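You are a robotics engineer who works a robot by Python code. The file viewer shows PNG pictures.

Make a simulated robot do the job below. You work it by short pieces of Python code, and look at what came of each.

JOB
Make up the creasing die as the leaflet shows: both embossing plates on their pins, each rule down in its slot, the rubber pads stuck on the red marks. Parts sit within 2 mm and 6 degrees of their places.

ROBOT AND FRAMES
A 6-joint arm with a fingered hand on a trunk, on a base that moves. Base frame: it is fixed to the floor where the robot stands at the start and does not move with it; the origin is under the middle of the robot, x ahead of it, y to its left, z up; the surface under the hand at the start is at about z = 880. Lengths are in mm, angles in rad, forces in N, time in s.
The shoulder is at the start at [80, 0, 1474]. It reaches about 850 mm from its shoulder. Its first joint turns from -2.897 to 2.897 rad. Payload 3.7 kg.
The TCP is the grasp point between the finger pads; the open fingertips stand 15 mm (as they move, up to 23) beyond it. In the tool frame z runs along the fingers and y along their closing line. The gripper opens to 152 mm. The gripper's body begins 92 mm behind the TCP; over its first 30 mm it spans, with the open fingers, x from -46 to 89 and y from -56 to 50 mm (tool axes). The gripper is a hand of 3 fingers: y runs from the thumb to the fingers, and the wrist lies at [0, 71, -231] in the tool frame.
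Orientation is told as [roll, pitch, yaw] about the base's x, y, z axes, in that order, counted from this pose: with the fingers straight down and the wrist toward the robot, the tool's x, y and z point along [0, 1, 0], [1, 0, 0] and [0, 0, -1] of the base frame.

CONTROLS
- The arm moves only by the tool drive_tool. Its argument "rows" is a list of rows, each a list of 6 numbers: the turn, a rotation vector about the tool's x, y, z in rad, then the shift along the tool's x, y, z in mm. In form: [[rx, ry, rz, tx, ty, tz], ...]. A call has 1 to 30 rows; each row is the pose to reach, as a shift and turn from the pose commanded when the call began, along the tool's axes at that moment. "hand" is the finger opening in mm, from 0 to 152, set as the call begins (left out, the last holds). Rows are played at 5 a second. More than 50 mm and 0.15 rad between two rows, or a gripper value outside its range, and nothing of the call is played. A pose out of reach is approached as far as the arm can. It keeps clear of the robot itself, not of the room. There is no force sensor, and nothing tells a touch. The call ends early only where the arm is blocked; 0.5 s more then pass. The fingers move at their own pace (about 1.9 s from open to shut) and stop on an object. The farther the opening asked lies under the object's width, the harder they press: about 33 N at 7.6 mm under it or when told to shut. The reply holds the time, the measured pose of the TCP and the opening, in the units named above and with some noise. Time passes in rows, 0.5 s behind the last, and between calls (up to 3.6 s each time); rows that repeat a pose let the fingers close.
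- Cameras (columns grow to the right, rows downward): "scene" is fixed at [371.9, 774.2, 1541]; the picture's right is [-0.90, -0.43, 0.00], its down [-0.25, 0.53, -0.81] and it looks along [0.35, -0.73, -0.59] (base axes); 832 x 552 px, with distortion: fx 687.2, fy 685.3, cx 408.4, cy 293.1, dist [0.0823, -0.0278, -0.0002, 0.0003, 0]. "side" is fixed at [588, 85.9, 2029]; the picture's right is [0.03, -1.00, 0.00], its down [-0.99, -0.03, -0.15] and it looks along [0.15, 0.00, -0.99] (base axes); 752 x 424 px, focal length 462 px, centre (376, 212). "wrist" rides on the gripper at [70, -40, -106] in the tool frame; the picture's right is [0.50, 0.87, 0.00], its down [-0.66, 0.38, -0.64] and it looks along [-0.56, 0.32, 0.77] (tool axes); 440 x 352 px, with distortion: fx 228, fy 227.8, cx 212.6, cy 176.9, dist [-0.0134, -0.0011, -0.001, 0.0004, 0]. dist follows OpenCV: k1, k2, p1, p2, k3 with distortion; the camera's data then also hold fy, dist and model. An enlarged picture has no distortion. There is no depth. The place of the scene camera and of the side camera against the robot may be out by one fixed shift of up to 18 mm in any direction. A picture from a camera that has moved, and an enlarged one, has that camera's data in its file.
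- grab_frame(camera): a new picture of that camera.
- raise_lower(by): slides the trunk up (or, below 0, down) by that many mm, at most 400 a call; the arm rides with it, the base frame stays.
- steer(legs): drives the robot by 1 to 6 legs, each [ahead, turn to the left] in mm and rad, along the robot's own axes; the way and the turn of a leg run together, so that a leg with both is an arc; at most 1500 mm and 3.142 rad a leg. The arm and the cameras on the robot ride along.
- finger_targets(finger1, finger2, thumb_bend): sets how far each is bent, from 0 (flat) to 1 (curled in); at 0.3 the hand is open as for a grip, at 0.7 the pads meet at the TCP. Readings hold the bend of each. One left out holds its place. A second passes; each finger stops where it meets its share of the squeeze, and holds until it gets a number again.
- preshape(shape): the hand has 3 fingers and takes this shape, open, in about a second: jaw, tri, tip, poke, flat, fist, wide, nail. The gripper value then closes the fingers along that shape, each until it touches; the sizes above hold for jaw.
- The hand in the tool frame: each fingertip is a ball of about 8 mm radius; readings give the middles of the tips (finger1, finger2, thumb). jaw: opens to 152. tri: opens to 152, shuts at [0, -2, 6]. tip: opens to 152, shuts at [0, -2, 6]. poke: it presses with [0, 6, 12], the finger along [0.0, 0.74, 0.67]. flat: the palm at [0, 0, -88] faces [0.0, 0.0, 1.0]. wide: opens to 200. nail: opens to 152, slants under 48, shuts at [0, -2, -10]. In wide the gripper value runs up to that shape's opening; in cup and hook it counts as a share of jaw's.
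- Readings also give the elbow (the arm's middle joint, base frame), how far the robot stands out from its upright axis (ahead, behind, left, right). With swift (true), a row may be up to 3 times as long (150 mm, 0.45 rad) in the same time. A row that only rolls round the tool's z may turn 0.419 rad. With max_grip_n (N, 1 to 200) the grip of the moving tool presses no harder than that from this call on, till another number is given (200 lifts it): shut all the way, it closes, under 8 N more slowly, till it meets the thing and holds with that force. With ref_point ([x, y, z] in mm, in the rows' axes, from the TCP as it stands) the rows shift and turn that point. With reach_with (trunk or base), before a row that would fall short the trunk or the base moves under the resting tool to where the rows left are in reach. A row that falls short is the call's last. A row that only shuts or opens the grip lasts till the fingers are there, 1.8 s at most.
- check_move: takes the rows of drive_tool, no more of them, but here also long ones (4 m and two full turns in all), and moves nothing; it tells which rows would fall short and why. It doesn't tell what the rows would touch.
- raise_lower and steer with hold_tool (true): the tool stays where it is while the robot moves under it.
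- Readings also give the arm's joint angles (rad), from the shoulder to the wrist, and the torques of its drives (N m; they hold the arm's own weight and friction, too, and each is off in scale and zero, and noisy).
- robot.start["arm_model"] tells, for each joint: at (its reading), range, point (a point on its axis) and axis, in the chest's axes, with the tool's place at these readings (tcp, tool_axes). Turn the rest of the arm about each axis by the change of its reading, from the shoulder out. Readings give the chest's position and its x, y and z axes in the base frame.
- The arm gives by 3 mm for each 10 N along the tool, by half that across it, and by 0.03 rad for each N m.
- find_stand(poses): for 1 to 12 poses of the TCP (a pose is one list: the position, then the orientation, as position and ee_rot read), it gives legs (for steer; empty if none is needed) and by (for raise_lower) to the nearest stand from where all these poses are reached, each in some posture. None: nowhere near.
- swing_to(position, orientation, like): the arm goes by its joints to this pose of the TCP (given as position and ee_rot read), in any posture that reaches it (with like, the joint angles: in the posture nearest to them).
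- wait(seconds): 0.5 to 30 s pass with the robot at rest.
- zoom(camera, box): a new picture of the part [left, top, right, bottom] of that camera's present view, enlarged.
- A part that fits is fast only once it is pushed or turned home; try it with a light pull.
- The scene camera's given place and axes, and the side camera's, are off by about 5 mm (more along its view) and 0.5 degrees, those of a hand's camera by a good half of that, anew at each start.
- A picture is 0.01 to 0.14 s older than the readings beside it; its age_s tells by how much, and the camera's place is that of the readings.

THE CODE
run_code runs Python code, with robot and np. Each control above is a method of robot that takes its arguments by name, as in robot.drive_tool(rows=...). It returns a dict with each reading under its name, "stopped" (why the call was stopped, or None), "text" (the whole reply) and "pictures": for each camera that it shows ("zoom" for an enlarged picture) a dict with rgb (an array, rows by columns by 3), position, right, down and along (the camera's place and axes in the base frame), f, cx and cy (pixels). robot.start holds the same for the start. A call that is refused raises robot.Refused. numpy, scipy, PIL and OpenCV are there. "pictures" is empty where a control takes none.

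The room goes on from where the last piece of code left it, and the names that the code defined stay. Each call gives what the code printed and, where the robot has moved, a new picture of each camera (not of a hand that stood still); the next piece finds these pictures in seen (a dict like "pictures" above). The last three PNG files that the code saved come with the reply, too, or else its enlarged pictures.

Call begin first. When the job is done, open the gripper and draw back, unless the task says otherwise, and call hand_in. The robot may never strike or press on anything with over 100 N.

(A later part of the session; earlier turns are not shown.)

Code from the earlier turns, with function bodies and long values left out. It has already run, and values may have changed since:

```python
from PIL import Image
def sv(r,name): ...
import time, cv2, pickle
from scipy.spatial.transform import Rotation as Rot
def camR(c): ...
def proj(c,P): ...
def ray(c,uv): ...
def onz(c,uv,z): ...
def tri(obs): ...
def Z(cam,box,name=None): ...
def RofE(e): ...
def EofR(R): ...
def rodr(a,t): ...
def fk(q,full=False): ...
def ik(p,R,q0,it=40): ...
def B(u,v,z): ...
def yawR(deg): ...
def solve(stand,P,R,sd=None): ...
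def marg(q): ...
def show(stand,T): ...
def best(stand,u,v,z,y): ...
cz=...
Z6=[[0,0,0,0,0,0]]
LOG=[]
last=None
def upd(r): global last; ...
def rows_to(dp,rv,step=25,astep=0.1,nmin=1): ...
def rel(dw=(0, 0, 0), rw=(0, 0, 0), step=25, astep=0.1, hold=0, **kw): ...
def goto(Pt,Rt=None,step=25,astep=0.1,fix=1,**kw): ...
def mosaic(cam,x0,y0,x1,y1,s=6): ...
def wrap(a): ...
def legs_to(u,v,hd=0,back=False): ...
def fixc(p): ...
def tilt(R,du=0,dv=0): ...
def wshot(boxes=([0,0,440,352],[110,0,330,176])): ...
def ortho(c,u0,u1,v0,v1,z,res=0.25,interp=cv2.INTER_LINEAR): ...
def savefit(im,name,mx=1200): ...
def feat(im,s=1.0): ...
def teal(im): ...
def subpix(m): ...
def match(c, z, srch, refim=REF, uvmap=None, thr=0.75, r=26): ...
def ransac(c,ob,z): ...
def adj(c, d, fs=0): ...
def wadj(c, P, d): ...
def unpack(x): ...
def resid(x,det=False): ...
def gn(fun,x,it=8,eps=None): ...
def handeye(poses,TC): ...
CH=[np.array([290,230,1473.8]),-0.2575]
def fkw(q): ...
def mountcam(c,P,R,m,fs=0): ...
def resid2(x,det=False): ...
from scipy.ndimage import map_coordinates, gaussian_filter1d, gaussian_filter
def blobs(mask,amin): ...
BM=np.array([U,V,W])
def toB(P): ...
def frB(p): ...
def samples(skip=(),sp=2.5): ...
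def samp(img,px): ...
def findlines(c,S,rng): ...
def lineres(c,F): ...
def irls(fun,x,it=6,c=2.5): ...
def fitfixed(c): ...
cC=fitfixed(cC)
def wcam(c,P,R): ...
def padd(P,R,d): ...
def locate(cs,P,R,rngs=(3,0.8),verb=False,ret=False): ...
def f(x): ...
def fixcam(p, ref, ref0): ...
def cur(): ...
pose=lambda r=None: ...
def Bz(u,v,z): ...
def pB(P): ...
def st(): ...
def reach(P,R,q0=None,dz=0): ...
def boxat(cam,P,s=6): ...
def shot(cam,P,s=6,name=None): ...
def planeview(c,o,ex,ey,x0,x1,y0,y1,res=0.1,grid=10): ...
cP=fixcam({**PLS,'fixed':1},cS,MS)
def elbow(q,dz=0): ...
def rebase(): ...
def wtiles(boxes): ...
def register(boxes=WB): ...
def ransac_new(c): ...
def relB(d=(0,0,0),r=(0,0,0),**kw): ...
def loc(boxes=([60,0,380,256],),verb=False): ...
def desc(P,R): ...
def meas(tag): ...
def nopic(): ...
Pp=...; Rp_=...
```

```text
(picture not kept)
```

```python
for leg in ([0.4,0],[0.4,0],[-0.4,0],[1,0],[-1.4,0],[0,0.0007],[0,0.0007],[0,-0.0007],[0,0.002],[0,-0.0027]):
    try: upd(robot.steer(legs=[leg]))
    except robot.Refused as e: print(leg,e); continue
    upd(robot.wait(seconds=1.0)); P,R,cs=loc(); print(leg,np.round((P-Pp)@BM.T,2),desc(P,R),last['time'],last['robot x, y, heading']); Pp,Rp_=P,R
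nopic()
```

```text
[0.4, 0] [ 0.01 -0.05  0.01] uvz [-23.14  12.24  34.41] yaw 119.97 tilt [-0.03 -0.05] 234.6 [242.4, 85.7, -0.328]
[0.4, 0] [-0.01  0.01  0.  ] uvz [-23.15  12.25  34.41] yaw 119.97 tilt [-0.02 -0.05] 236.1 [242.4, 85.7, -0.328]
[-0.4, 0] [ 0.   -0.01  0.01] uvz [-23.14  12.24  34.42] yaw 119.96 tilt [-0.03 -0.04] 237.6 [242.4, 85.7, -0.328]
[1, 0] [0.06 0.94 0.03] uvz [-23.08  13.18  34.45] yaw 119.96 tilt [-0.02 -0.04] 239.2 [245.2, 84.9, -0.323]
[-1.4, 0] [-0.06 -0.85 -0.09] uvz [-23.14  12.33  34.35] yaw 119.97 tilt [-0.03 -0.06] 241.0 [244.2, 85.3, -0.329]
[0, 0.0007] [-0.   -0.11  0.07] uvz [-23.14  12.22  34.42] yaw 119.97 tilt [-0.03 -0.05] 242.4 [244.1, 85.3, -0.329]
[0, 0.0007] [-0.01  0.02 -0.01] uvz [-23.15  12.24  34.41] yaw 119.97 tilt [-0.02 -0.05] 243.9 [244.1, 85.3, -0.329]
[0, -0.0007] [-0. -0.  0.] uvz [-23.15  12.24  34.42] yaw 119.97 tilt [-0.02 -0.05] 245.4 [244.1, 85.3, -0.329]
[0, 0.002] [-0.96 -0.09 -0.01] uvz [-24.11  12.15  34.41] yaw 120.07 tilt [-0.03 -0.04] 246.9 [244.1, 85.3, -0.327]
[0, -0.0027] [0.99 0.09 0.01] uvz [-23.12  12.24  34.41] yaw 119.96 tilt [-0.02 -0.05] 248.4 [244.1, 85.3, -0.329]
at 248 s; pictures: scene, wrist, side, n.png
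```

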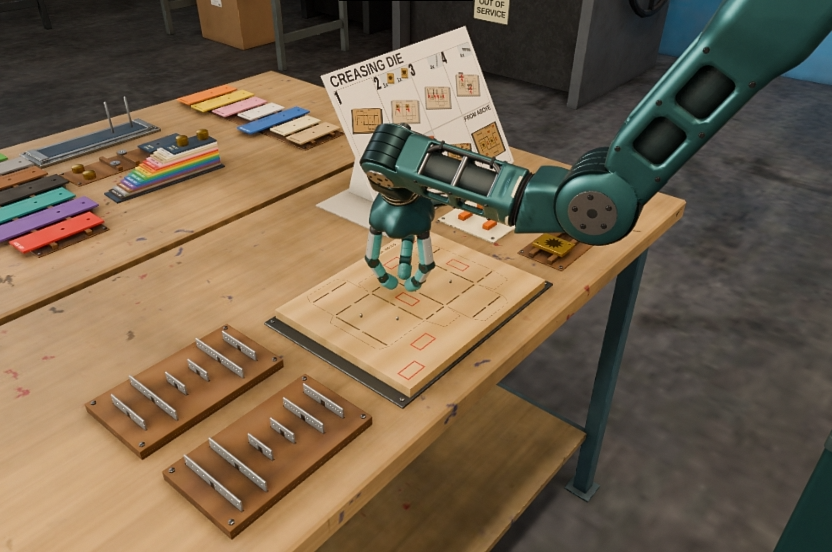

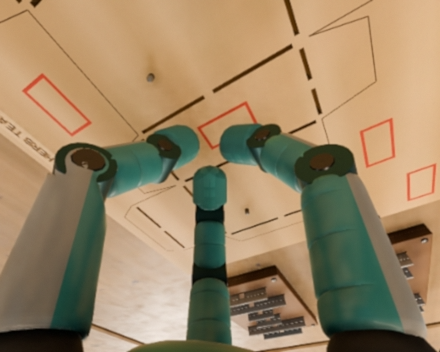

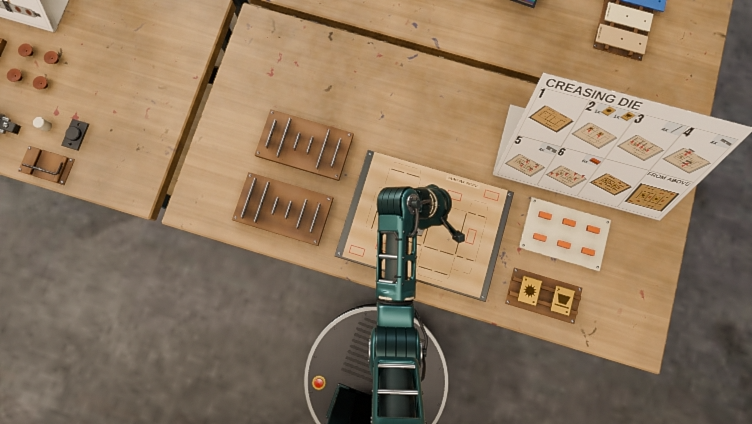

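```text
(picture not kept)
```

```python
def settle(t=1.0): return upd(robot.wait(seconds=t))
def trunk(by,w=0.7):
    upd(robot.raise_lower(by=float(by))); CH[0][2]+=by
    if w: settle(w)
def go(u,v,z,yaw=None,R=None,fix=1,**kw):
    R=R if R is not None else (yawR(yaw) if yaw is not None else cur()[1]); Pt=Bz(u,v,z)
    q,ok,m=reach(Pt,R)
    if not ok: raise Exception('unreachable %s'%q)
    for i in range(1+fix):
        P,Rc=cur(); dw=Pt-P; rw=Rot.from_matrix(R@Rc.T).as_rotvec()
        if i>0 and np.abs(dw).max()<0.8 and np.linalg.norm(rw)<0.006: break
        if i>0 and np.linalg.norm(dw)>8: raise Exception('far off %s'%dw)
        r=rel(dw,rw,**kw); kw.pop('hand',None)
        if r.get('stopped'): raise Exception('stopped')
        settle(0.8)
def hand(w,n=5,**kw):
    upd(robot.drive_tool(rows=Z6*n,hand=w,**kw)); settle(0.5)
def overlay(c,polys,col=(255,0,255),k=1):
    im=c['rgb'].copy()
    if k!=1: im=cv2.resize(im,None,fx=k,fy=k,interpolation=cv2.INTER_CUBIC)
    for p in polys:
        px=(proj(c,p)+.5)*k-.5; cv2.polylines(im,[np.round(px*16).astype(np.int32)],False,col,1,cv2.LINE_AA,4)
    return im
def rectB(u,v,z,a,b): return np.array([Bz(u+x*a/2,v+y*b/2,z) for x,y in ((-1,-1),(1,-1),(1,1),(-1,1),(-1,-1))])
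register(); trunk(-30)
go(100,-60,60,120,hand=59); go(272,-103,30,120); st()
cs=wtiles(([80,0,340,208],)); c=wcam(cs[0],*cur())
savefit(overlay(c,[rectB(272,-85,-.5,44,60),rectB(352,-85,-.5,44,60)],k=2),'a.png')
```

```text
coarse [ 0.2 -0.8  0. ]
locate n [213, 81] d [-0.13  0.15 -0.33] [-1.7  0.4 -2.2] med 0.19 sd [0.02 0.01 0.02]
reg [ 0.06 -0.67 -0.33] [-1.7  0.4 -2.2]
t 258.5 uvz [ 271.76 -103.18   30.35] yaw 120.4 tilt [ 0.1  -0.27] w 60.2 q [0.508, 0.15, 0.0, 1.745, -0.312, -1.269, -2.679] tips [[32.2, 18.4, 6.0], [-33.1, 19.1, 5.9], [-0.2, -37.9, 6.5]]
at 259 s; pictures: scene, wrist, side, a.png
```

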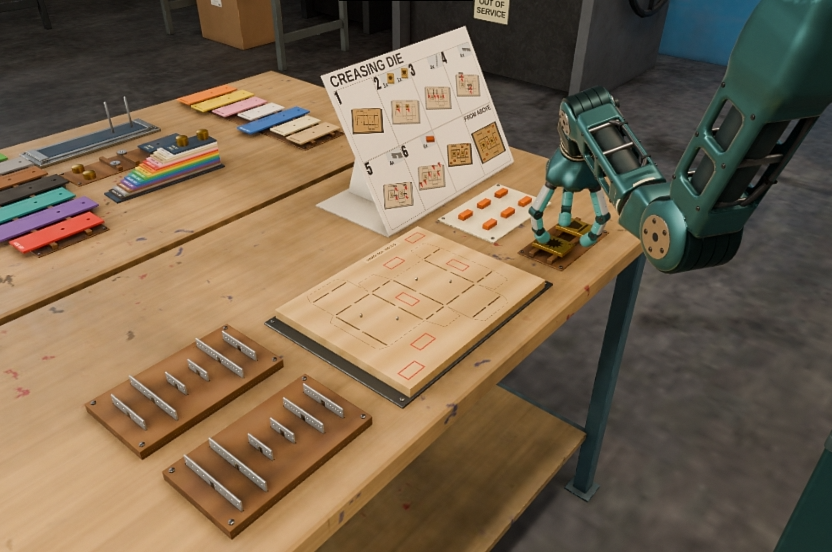

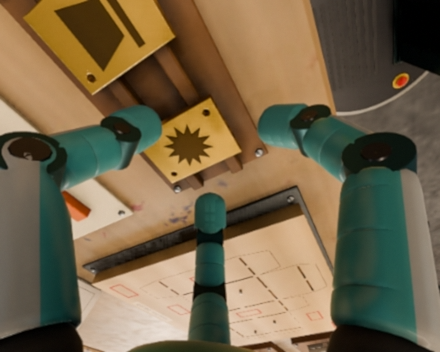

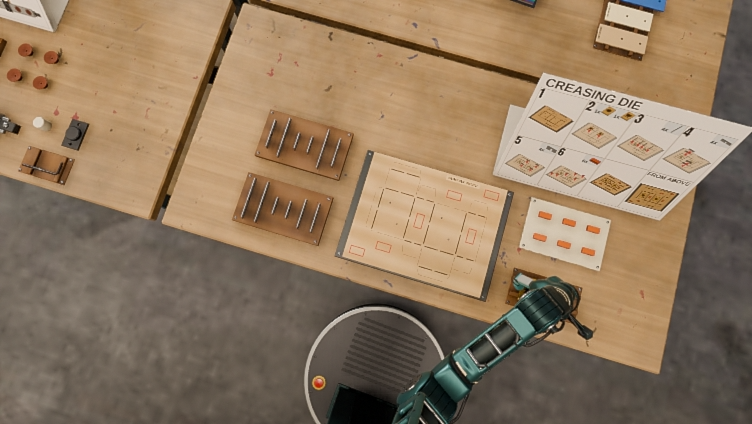

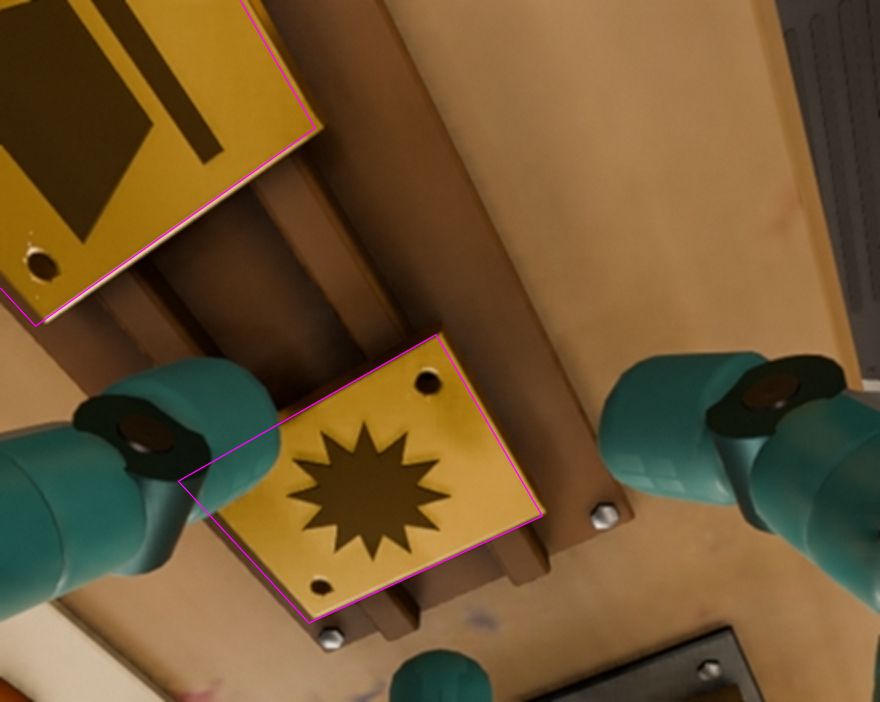

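```python
def segsamp(segs,sp=1.0,trim=0.8):
    out=[]
    for i,(a,b) in enumerate(segs):
        a=np.array(a,float);b=np.array(b,float);L=np.linalg.norm(b-a);d=(b-a)/L; tr=min(trim,L*.3)
        for t in np.linspace(tr,L-tr,max(2,int(L/sp))): out.append((*(a+t*d),*d,i))
    return np.array(out)
def findedges(c,Pw,Tw,rng,thr=6,near=0.35):
    im=c['rgb'].astype(np.float32); H,Wd=im.shape[:2]
    p=proj(c,Pw); t=proj(c,Pw+0.2*Tw)-p; t/=np.linalg.norm(t,axis=1)[:,None]; n=np.c_[-t[:,1],t[:,0]]
    ppm=c['f']/((Pw-c['position'])@camR(c)[2]); R_=max(2.0,rng*np.median(ppm)); ts=np.arange(-R_-2,R_+2.01,.25)
    px=p[:,None,None,:]+ts[None,:,None,None]*n[:,None,None,:]+np.array([-1,0,1])[None,None,:,None]*t[:,None,None,:]
    pr=np.stack([samp(im[...,k],px).mean(2) for k in range(3)],-1)
    out=[]
    for i in range(len(p)):
        a=pr[i]
        if np.isnan(a).any() or ppm[i]<0: continue
        g=np.linalg.norm(gaussian_filter1d(a,2.4,axis=0,order=1),axis=1)*4
        gw=g*(1-near*(ts/R_)**2); j=8+np.argmax(gw[8:-8]); 
        while 0<j<len(g)-1 and (g[j+1]>g[j] or g[j-1]>g[j]): j+=1 if g[j+1]>g[j] else -1
        if j<6 or j>len(g)-7 or g[j]<thr: continue
        w=a[max(0,j-14):j+15]
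        if (w[:,1]>w[:,0]*1.12+4).any(): continue
        d=ts[j]+.25*.5*(g[j-1]-g[j+1])/(g[j-1]-2*g[j]+g[j+1]-1e-9)
        out.append((i,*(p[i]+d*n[i]),*n[i],ppm[i],g[j]))
    return np.array(out).reshape(-1,7)
def fitpart(model,cams,P,R,rngs=(2,1,0.5),sig=(2,2,2,.05,.05,.05),par=None,psig=None,sg=0.25,verb=True):
    # model(par,cam,P,R) -> samples in part axes
    par=np.zeros(0) if par is None else np.array(par,float); p0=par.copy(); x=np.r_[np.zeros(6),par]; sig=np.array(sig,float)
    def world(x,c):
        Pn,Rn=padd(P,R,x); S=model(x[6:],c,P,R); return Pn+S[:,:3]@Rn.T,S[:,3:6]@Rn.T
    for rng in rngs:
        Es=[findedges(c,*world(x,c),rng) for c in cams]
        def f(x):
            rr=[((proj(c,world(x,c)[0][E[:,0].astype(int)])-E[:,1:3])*E[:,3:5]).sum(1)/(sg+0.03*E[:,5]) for c,E in zip(cams,Es) if len(E)]
            return np.concatenate(rr+[x[:3]@BM.T/sig[:3],x[3:6]@BM.T/sig[3:],(x[6:]-p0)/(psig if psig is not None else 1)])
        x,r,J=irls(f,x,5,c=1.5)
    sd=np.sqrt(np.diag(np.linalg.inv(J.T@J)))
    if verb: print(' fit n',[len(E) for E in Es],'med',round(float(np.median(np.abs(r))),2),'sd',np.round(sd[:3],2),np.round(np.degrees(sd[3:6]),2),'par',np.round(x[6:],2))
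    return (*padd(P,R,x),x[6:],Es)
def loop(p): return list(zip(p,p[1:]+p[:1]))
def platesegs(kind,par):
    h=par[0]
    s=loop([(-22,-30,0),(22,-30,0),(22,30,0),(-22,30,0)])
    if kind=='sun': s+=loop([((par[1] if i%2==0 else par[2])*np.cos(i*np.pi/12),(par[1] if i%2==0 else par[2])*np.sin(i*np.pi/12),h) for i in range(24)])
    else:
        a,b,c_,d,e,f_,g=par[1:8]
        s+=loop([(-a,b,h),(a,b,h),(c_,d,h),(-c_,d,h)])+loop([(-e,f_,h),(e,f_,h),(e,g,h),(-e,g,h)])
    return s
def fixedsamp(segs,ns):
    return np.array([(*(np.array(a)+(np.array(b)-a)*t),*((np.array(b)-a)/np.linalg.norm(np.array(b)-a)),i) for i,((a,b),n) in enumerate(zip(segs,ns)) for t in np.linspace(0,1,n+2)[1:-1]])
PPAR={'sun':[0.3,17,10.2],'cup':[0.3,16,14,9,-8,17,-11,-15]}
PNS={'sun':[14,20,14,20]+[3]*24,'cup':[14,20,14,20,14,10,8,10,14,2,14,2]}
def pmodel(kind,fixed=False): return lambda par,c,P,R: fixedsamp(platesegs(kind,PPAR[kind] if fixed else par),PNS[kind])
def pdesc(P,R):
    rv=np.degrees(Rot.from_matrix(BM@R).as_euler('xyz')); return 'uvz %s rot(u,v,z) %s'%(np.round(pB(P),2),np.round(rv,2))
RB=BM.T
PL0={}
for kind,u in (('sun',272),('cup',352)):
    P,R,par,Es=fitpart(pmodel(kind),[cP,cC],Bz(u,-85,-.5),RB,rngs=(1,.5),par=PPAR[kind],sig=(2,2,2,.0001,.0001,.05)); print(kind,pdesc(P,R)); PPAR[kind]=par; PL0[kind]=(P,R)
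cz=wtiles(([130,90,260,194],))[0]; cz=wcam(cz,*cur())
P,R,par,Es=fitpart(pmodel('sun',True),[c,cz],*PL0['sun']); print(pdesc(P,R))
def partpolys(segs,P,R): return [P+np.array([a,b])@R.T for a,b in segs]
savefit(overlay(cz,partpolys(platesegs('sun',PPAR['sun']),P,R),k=2),'a.png')
```

```text
Traceback (most recent call last):
  File "code40", line 59, in <module>
    P,R,par,Es=fitpart(pmodel(kind),[cP,cC],Bz(u,-85,-.5),RB,rngs=(1,.5),par=PPAR[kind],sig=(2,2,2,.0001,.0001,.05)); print(kind,pdesc(P,R)); PPAR[kind]=par; PL0[kind]=(P,R)
               ~~~~~~~^^^^^^^^^^^^^^^^^^^^^^^^^^^^^^^^^^^^^^^^^^^^^^^^^^^^^^^^^^^^^^^^^^^^^^^^^^^^^^^^^^^^^^^^^^^^^^
  File "code40", line 32, in fitpart
    Es=[findedges(c,*world(x,c),rng) for c in cams]
                     ~~~~~^^^^^
  File "code40", line 30, in world
    Pn,Rn=padd(P,R,x); S=model(x[6:],c,P,R); return Pn+S[:,:3]@Rn.T,S[:,3:6]@Rn.T
          ~~~~^^^^^^^
  File "code25", line 19, in padd
    def padd(P,R,d): return P+d[:3],Rot.from_rotvec(d[3:]).as_matrix()@R
                                    ~~~~~~~~~~~~~~~^^^^^^^
ValueError: Expected `rot_vec` to have shape (3,) or (N, 3), got (6,)
at 259 s; pictures: none, as the robot has not moved
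```

```python
def padd(P,R,d): return P+d[:3],Rot.from_rotvec(d[3:6]).as_matrix()@R
for kind,u in (('sun',272),('cup',352)):
    P,R,par,Es=fitpart(pmodel(kind),[cP,cC],Bz(u,-85,-.5),RB,rngs=(1,.5),par=PPAR[kind],sig=(2,2,2,.0001,.0001,.05)); print(kind,pdesc(P,R)); PPAR[kind]=par; PL0[kind]=(P,R)
cz=wtiles(([130,90,260,194],))[0]; cz=wcam(cz,*cur())
P,R,par,Es=fitpart(pmodel('sun',True),[c,cz],*PL0['sun']); print(pdesc(P,R))
def partpolys(segs,P,R): return [P+np.array([a,b])@R.T for a,b in segs]
savefit(overlay(cz,partpolys(platesegs('sun',PPAR['sun']),P,R),k=2),'a.png')
```

```text
fit n [140, 140] med 0.79 sd [0.01 0.02 0.02] [0.01 0.01 0.04] par [ 0.48 17.27 10.14]
sun uvz [271.97 -85.    -0.53] rot(u,v,z) [-0.    0.   -0.01]
 fit n [142, 142] med 0.8 sd [0.02 0.03 0.03] [0.01 0.01 0.05] par [  0.33  16.41  14.11   9.37  -8.07  17.43 -10.9  -15.07]
cup uvz [351.92 -85.01  -0.52] rot(u,v,z) [-0.    0.   -0.05]
 fit n [129, 129] med 0.57 sd [0.05 0.04 0.1 ] [0.08 0.09 0.04] par []
uvz [270.85 -85.2   -3.47] rot(u,v,z) [ 0.2   0.64 -0.06]
at 259 s; pictures: a.png
```

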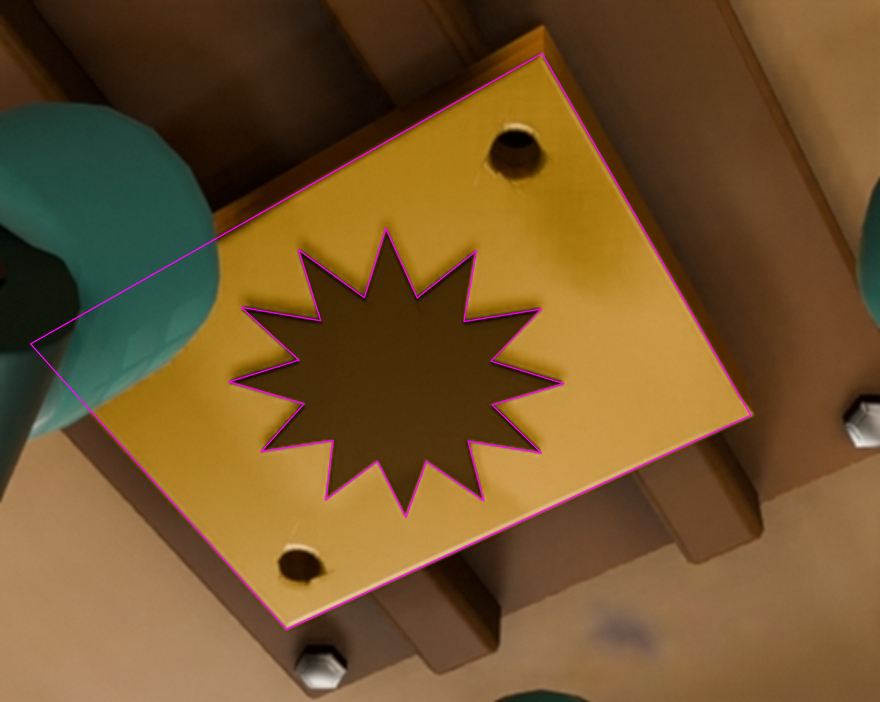

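```python
def platesegs2(kind,par,c,P,R):
    s=platesegs(kind,par); o=R.T@(c['position']-P); out=[]
    polys=[s[:4],s[4:]] if kind=='sun' else [s[:4],s[4:8],s[8:]]
    for k,pl in enumerate(polys):
        A=sum(a[0]*b[1]-a[1]*b[0] for a,b in pl)
        for a,b in pl:
            a=np.array(a,float);b=np.array(b,float); d=b-a; n=np.sign(A)*np.array([d[1],-d[0],0])/np.linalg.norm(d); fac=(o-a)@n>0
            if k==0: off=-n*(par[-1] if fac else par[-2])
            else: off=np.array([0,0,-par[0]]) if fac else np.zeros(3)
            out.append((a+off,b+off))
    return out
def pmodel(kind,fixed=False): return lambda par,c,P,R: fixedsamp(platesegs2(kind,PPAR[kind] if fixed else par,c,P,R),PNS[kind])
for kind,u in (('sun',272),('cup',352)):
    p0=np.r_[0.8,PPAR[kind][1:(3 if kind=='sun' else 8)],0.1,0.2]
    P,R,par,Es=fitpart(pmodel(kind),[cP,cC],Bz(u,-85,-.5),RB,rngs=(1,.5),par=p0,sig=(2,2,2,.0001,.0001,.05)); print(kind,pdesc(P,R)); PPAR[kind]=par; PL0[kind]=(P,R)
P,R,par,Es=fitpart(pmodel('sun',True),[c,cz],*PL0['sun']); print(pdesc(P,R))
cs=wtiles(([120,170,380,352],)); Pt,Rt=locate(cs,*cur(),verb=True); print(desc(Pt,Rt))
trunk(-17); trunk(-9); st()
cz=wcam(wtiles(([120,70,300,214],))[0],*cur()); P,R,par,Es=fitpart(pmodel('sun',True),[cz],*PL0['sun'],sig=(2,2,.3,.003,.003,.05)); print(pdesc(P,R))
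savefit(overlay(cz,partpolys(platesegs('sun',PPAR['sun']),P,R),k=2),'a.png'); shot('scene',Bz(272,-85,10),name='b.png');
```

```text
fit n [140, 140] med 0.68 sd [0.01 0.02 0.02] [0.01 0.01 0.04] par [ 0.71 16.91  9.9   0.21  0.06]
sun uvz [272.04 -84.96  -0.61] rot(u,v,z) [ 0.    0.   -0.03]
 fit n [142, 142] med 0.36 sd [0.03 0.04 0.02] [0.01 0.01 0.04] par [  0.63  16.    13.75   9.04  -8.2   17.03 -11.27 -15.21   0.34  -0.12]
cup uvz [352.17 -84.74  -0.6 ] rot(u,v,z) [ 0.   -0.   -0.04]
 fit n [129, 129] med 0.6 sd [0.05 0.04 0.1 ] [0.09 0.09 0.04] par []
uvz [271.12 -85.42  -2.8 ] rot(u,v,z) [ 0.12  0.71 -0.03]
locate n [67] d [-0.01  0.67  1.49] [ 0.5 -0.1  1.4] med 0.12 sd [0.3  0.97 0.35]
uvz [ 271.75 -102.51   31.84] yaw 120.48 tilt [ 0.11 -0.24]
t 261.6 uvz [ 271.98 -102.88    3.63] yaw 120.47 tilt [ 0.15 -0.25] w 60.2 q [0.508, 0.15, 0.0, 1.742, -0.312, -1.265, -2.679] tips [[32.2, 18.4, 6.0], [-33.1, 19.1, 5.9], [-0.2, -37.9, 6.5]]
 fit n [137] med 0.62 sd [0.06 0.05 0.09] [0.08 0.09 0.05] par []
uvz [271.04 -84.92  -3.03] rot(u,v,z) [0.16 0.55 0.13]
at 262 s; pictures: scene, wrist, side, a.png, b.png
```

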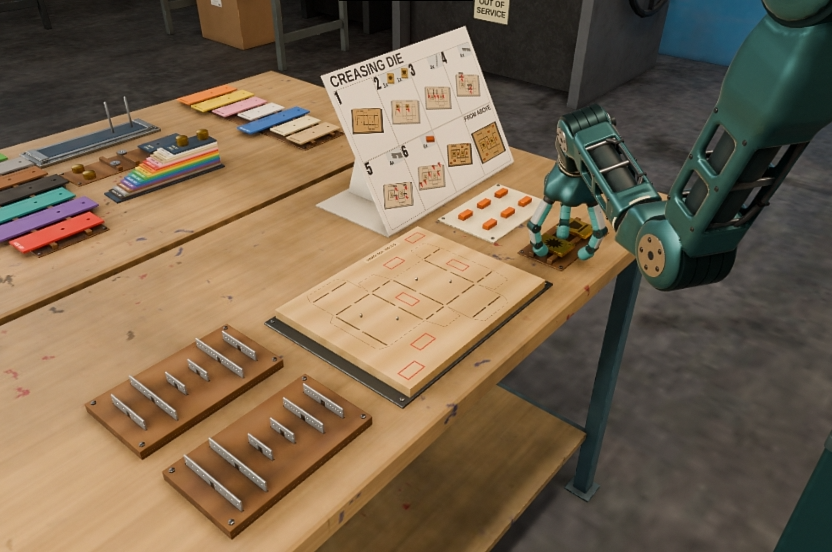

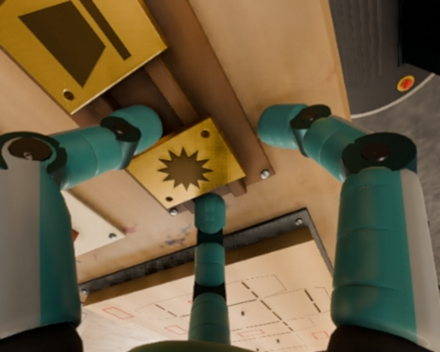

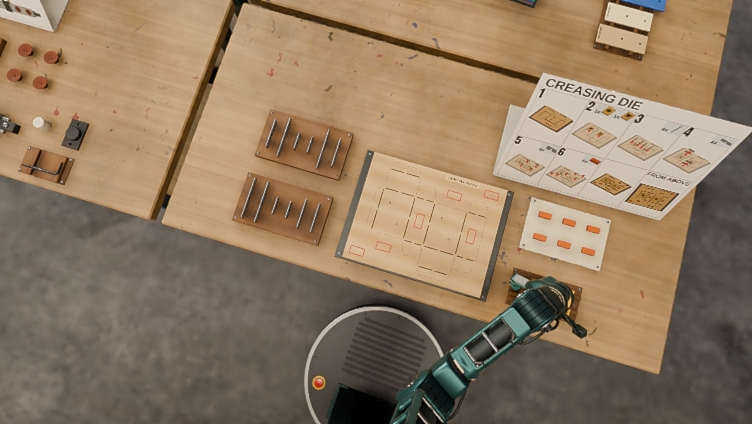

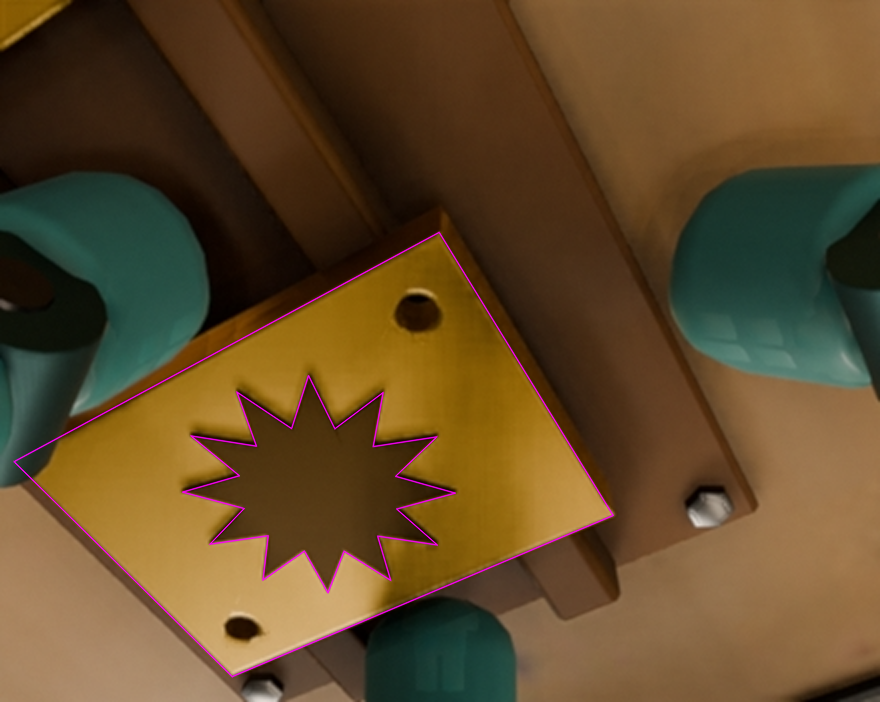

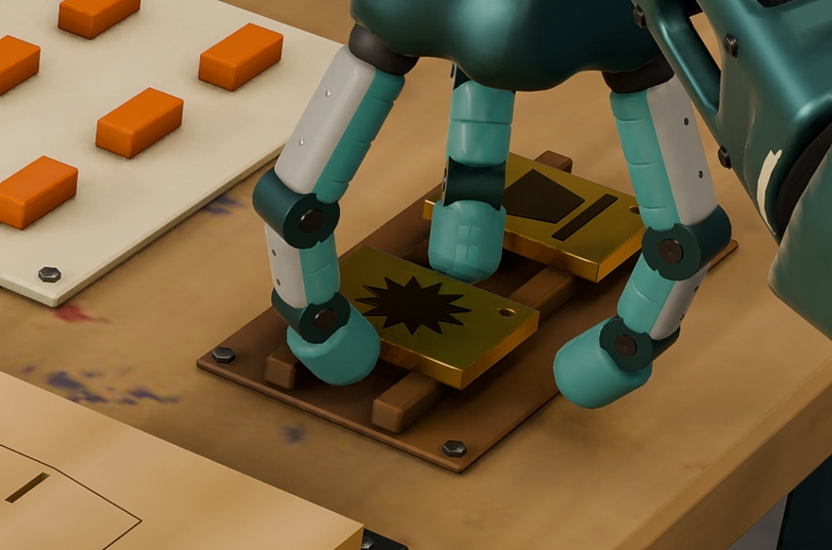

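```python
print(CH,last['chest position'],last['position'],cur()[0],last['trunk travel left (down, up)'])
print([(l['time'],l['chest position'][2],l['trunk travel left (down, up)']) for l in LOG[-14:]])
cs=wtiles(([90,200,240,320],[220,200,370,320])); Pt,Rt=locate(cs,*cur(),verb=True); print(desc(Pt,Rt)); nopic()
```

```text
[array([ 242.2956,   83.2916, 1416.5839]), np.float64(-0.322996110865239)] [243.0, 83.5, 1419.0] [568.9, -266.2, 906.8] [ 568.6412 -265.2037  903.2303] [-778.0, 62.0]
[(249.5, 1444.3, [-804.0, 36.0]), (250.2, 1445.3, [-804.0, 36.0]), (252.1, 1444.7, [-804.0, 36.0]), (252.9, 1444.5, [-804.0, 36.0]), (253.4, 1444.5, [-804.0, 36.0]), (254.2, 1444.5, [-804.0, 36.0]), (256.4, 1444.5, [-804.0, 36.0]), (257.2, 1444.5, [-804.0, 36.0]), (257.7, 1444.5, [-804.0, 36.0]), (258.5, 1444.5, [-804.0, 36.0]), (259.4, 1424.7, [-787.0, 53.0]), (260.1, 1424.8, [-787.0, 53.0]), (260.9, 1418.9, [-778.0, 62.0]), (261.6, 1419.0, [-778.0, 62.0])]
locate n [62, 109] d [0.52 0.29 2.01] [-1.8 -0.3  0.2] med 0.21 sd [0.05 0.05 0.06]
uvz [ 272.5  -102.59    5.64] yaw 120.48 tilt [ 0.17 -0.35]
at 262 s; pictures: n.png
```

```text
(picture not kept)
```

```python
CH[0]=CH[0]+Pt-cur()[0]
trunk(-2)
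hand(0,n=10,max_grip_n=18); st(); print(last['bend'])
cz=wcam(wtiles(([120,70,300,214],))[0],*cur()); cc=shot('scene',Bz(272,-85,10),name='b.png')
P,R,par,Es=fitpart(pmodel('sun',True),[cz,cc],*PL0['sun'],rngs=(3,1.5,.5)); print(pdesc(P,R))
savefit(overlay(cz,partpolys(platesegs('sun',PPAR['sun']),P,R),k=2),'a.png')
```

```text
t 266.5 uvz [ 272.22 -102.03    5.11] yaw 120.36 tilt [ 0.15 -0.26] w 42.2 q [0.506, 0.152, 0.0, 1.745, -0.314, -1.271, -2.677] tips [[8.6, 4.7, 2.2], [-27.1, 16.6, 5.0], [-0.2, -31.2, 5.1]]
[0.71, 0.58, 0.57]
 fit n [36, 24] med 1.48 sd [0.03 0.03 0.03] [0.07 0.11 0.08] par []
uvz [271.27 -85.58   1.45] rot(u,v,z) [-2.81  0.76 -1.27]
at 267 s; pictures: scene, wrist, side, b.png, a.png
```

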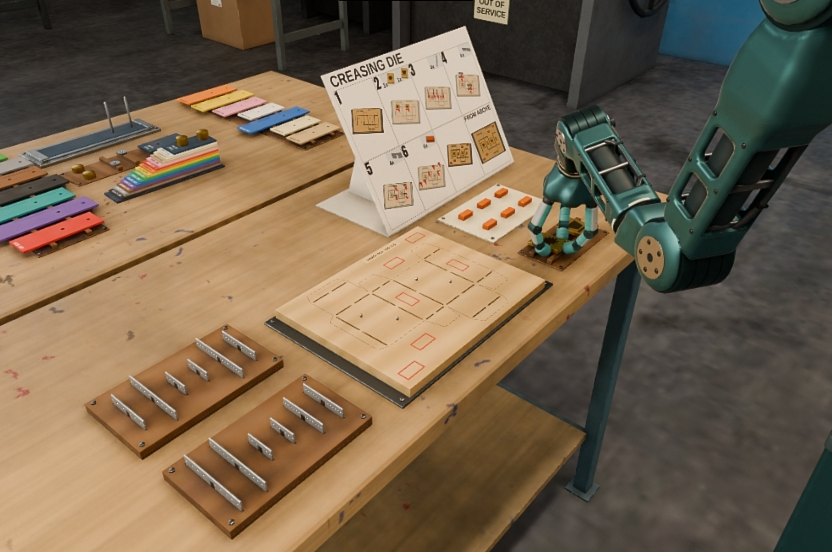

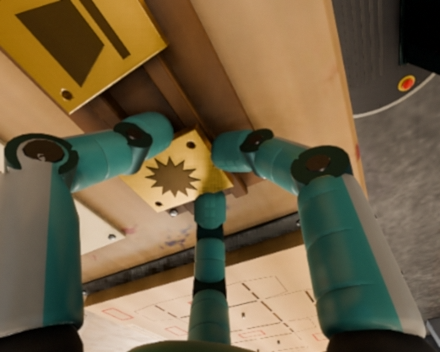

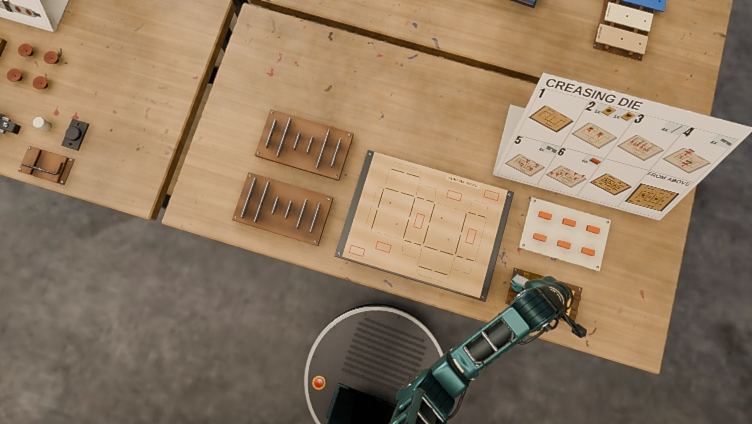

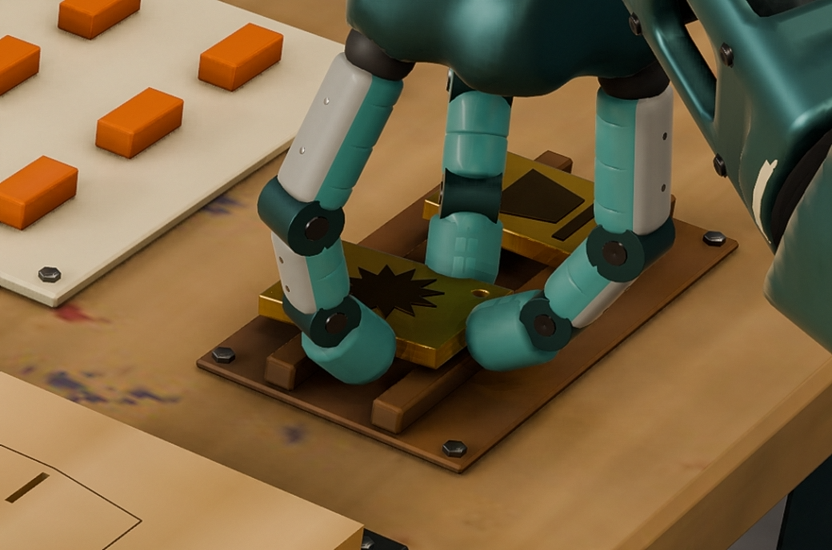

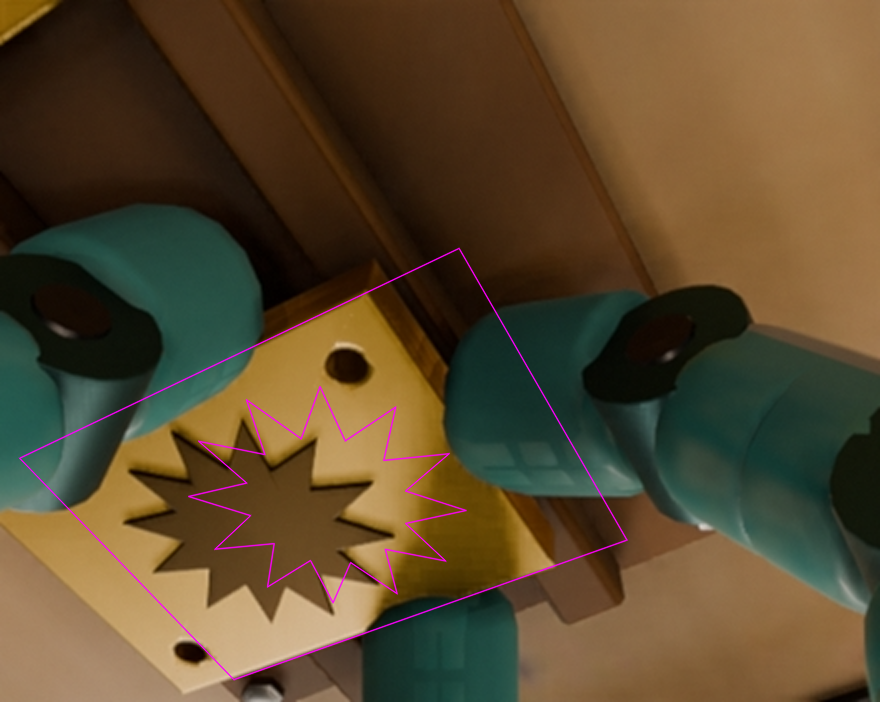

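```python
P,R,par,Es=fitpart(pmodel('sun',True),[cz,cc],Bz(272,-73,0),RB,rngs=(3,2,1,.5),sig=(5,5,5,.1,.1,.1)); print(pdesc(P,R))
savefit(overlay(cz,partpolys(platesegs('sun',PPAR['sun']),P,R),k=2),'a.png'); savefit(overlay(cc,partpolys(platesegs('sun',PPAR['sun']),P,R)),'b.png')
print(last['joint torques'],LOG[-4]['joint torques'])
```

```text
fit n [110, 74] med 1.03 sd [0.02 0.02 0.02] [0.06 0.05 0.05] par []
uvz [271.53 -75.46   0.88] rot(u,v,z) [-4.65  0.34 -0.13]
[-1.27, 6.86, -0.33, 5.83, -0.31, 0.55, -0.36] [-1.88, 6.79, -0.97, 5.22, -0.41, 0.72, -0.23]
at 267 s; pictures: a.png, b.png
```

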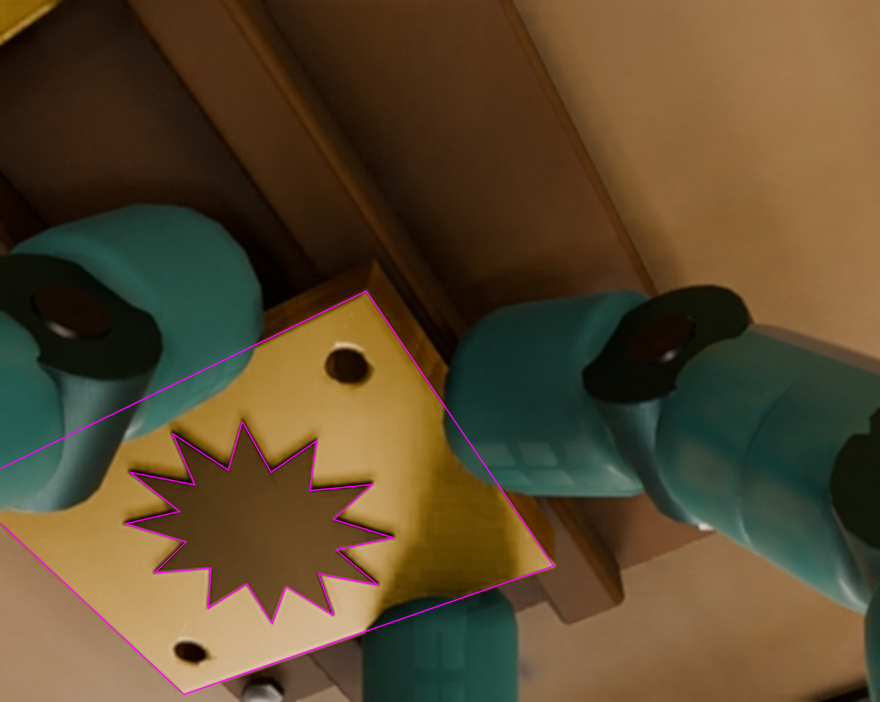

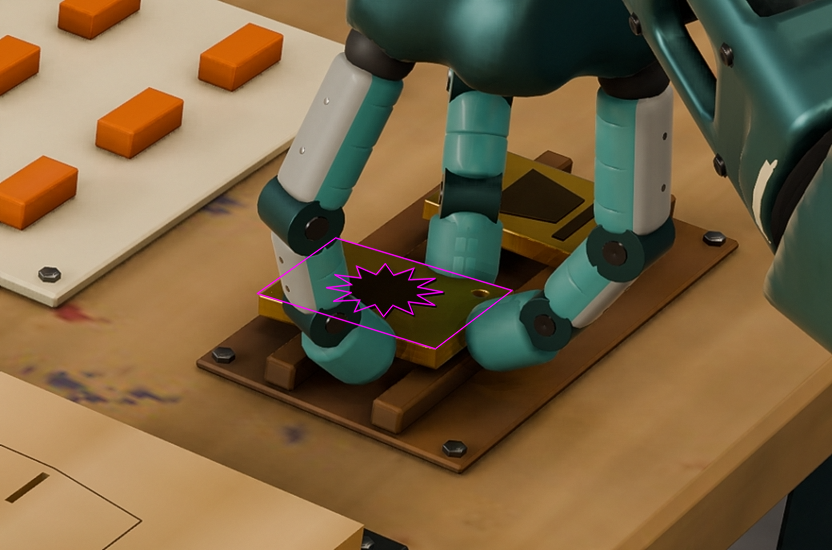

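```python
def ft(r1=None,r2=None,rt=None):
    kw={k:float(0.3+(84-r)/190) for k,r in (('finger1',r1),('finger2',r2),('thumb_bend',rt)) if r is not None}
    upd(robot.finger_targets(**kw)); settle(0.6); return tips()
def tips(): return [(round(float(np.hypot(t[0],t[1])),1),t[2]) for t in last['fingertips']]
hand(59,n=8); print(tips())
trunk(24)
print(ft(76,17,17),last['fingertips'],last['bend'])
cz=wcam(wtiles(([100,70,300,230],))[0],*cur()); cc=shot('scene',Bz(272,-85,10),name='b.png')
P,R,par,Es=fitpart(pmodel('sun',True),[cz,cc],Bz(272,-75.5,-.6),RB,rngs=(3,2,1,.5),sig=(5,5,5,.1,.1,.1)); print(pdesc(P,R)); st()
savefit(overlay(cc,partpolys(platesegs('sun',PPAR['sun']),P,R)),'b.png')
```

```text
[(36.3, 5.8), (37.5, 6.0), (38.1, 5.7)]
[(76.3, 7.2), (18.6, 5.8), (18.2, 5.9)] [[66.0, 38.3, 7.2], [-16.2, 9.2, 5.8], [0.5, -18.2, 5.9]] [0.34, 0.65, 0.64]
 fit n [43, 97] med 0.37 sd [0.02 0.03 0.03] [0.07 0.05 0.07] par []
uvz [270.23 -76.6    0.51] rot(u,v,z) [-0.01  0.09 -0.02]
t 273.2 uvz [ 273.67 -102.49   32.22] yaw 120.36 tilt [ 0.21 -0.21] w 72.7 q [0.51, 0.154, 0.0, 1.754, -0.311, -1.279, -2.684] tips [[66.0, 38.3, 7.2], [-16.2, 9.2, 5.8], [0.5, -18.2, 5.9]]
at 273 s; pictures: scene, wrist, side, b.png
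```

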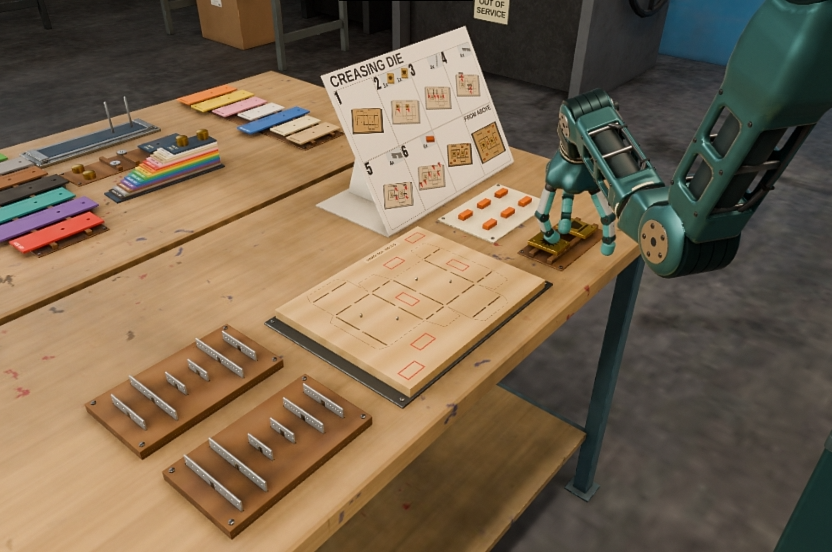

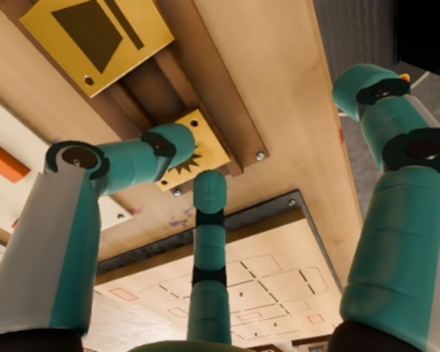

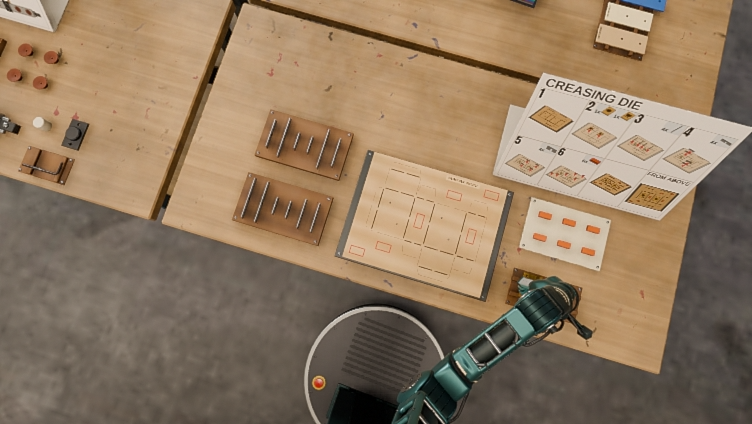

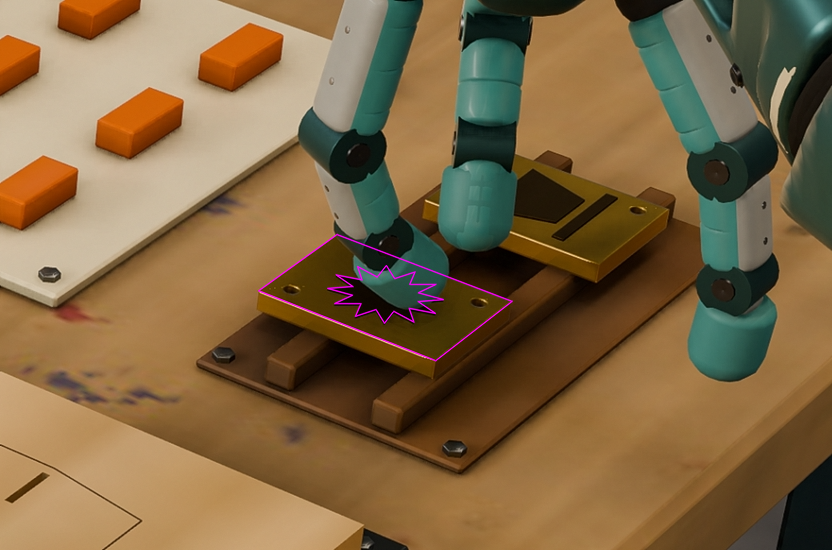

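```python
def vis(boxes,verb=True,rngs=(3,0.8)):
    cs=wtiles(boxes); Pt,Rt=locate(cs,*cur(),rngs=rngs,verb=verb); CH[0]=CH[0]+Pt-cur()[0]
    if verb: print('  ',desc(Pt,Rt),'reading-vis',np.round(toB(last['position'])-toB(Pt),1))
    return Pt,Rt,cs
FAR=([90,200,240,320],[220,200,370,320])
vis(FAR)
go(271.5,-42.5,29,120); Pt,Rt,cs=vis(FAR)
cz=wcam(wtiles(([130,30,330,190],))[0],Pt,Rt); cc=shot('scene',Bz(272,-65,10),name='b.png')
P,R,par,Es=fitpart(pmodel('sun',True),[cz,cc],Bz(272,-75.5,-.6),RB,rngs=(3,2,1,.5),sig=(5,5,5,.1,.1,.1)); print(pdesc(P,R))
savefit(overlay(cz,partpolys(platesegs('sun',PPAR['sun']),P,R),k=2),'a.png')
```

```text
locate n [35, 134] d [-4.94  0.09 -4.  ] [-2.7  0.1  1.8] med 0.2 sd [0.08 0.12 0.14]
   uvz [ 268.73 -102.39   28.23] yaw 120.47 tilt [ 0.21 -0.36] reading-vis [4.7 0.3 0.2]
locate n [41, 122] d [ 0.54 -0.11  0.04] [-1.6  0.1  0.5] med 0.24 sd [0.05 0.14 0.07]
   uvz [272.22 -42.84  28.45] yaw 119.97 tilt [0.24 0.03] reading-vis [ 3.6 -1.1  1. ]
 fit n [42, 140] med 0.45 sd [0.01 0.04 0.02] [0.05 0.05 0.06] par []
uvz [272.14 -75.62  -0.82] rot(u,v,z) [ 0.11 -0.01 -0.04]
at 277 s; pictures: scene, wrist, side, b.png, a.png
```

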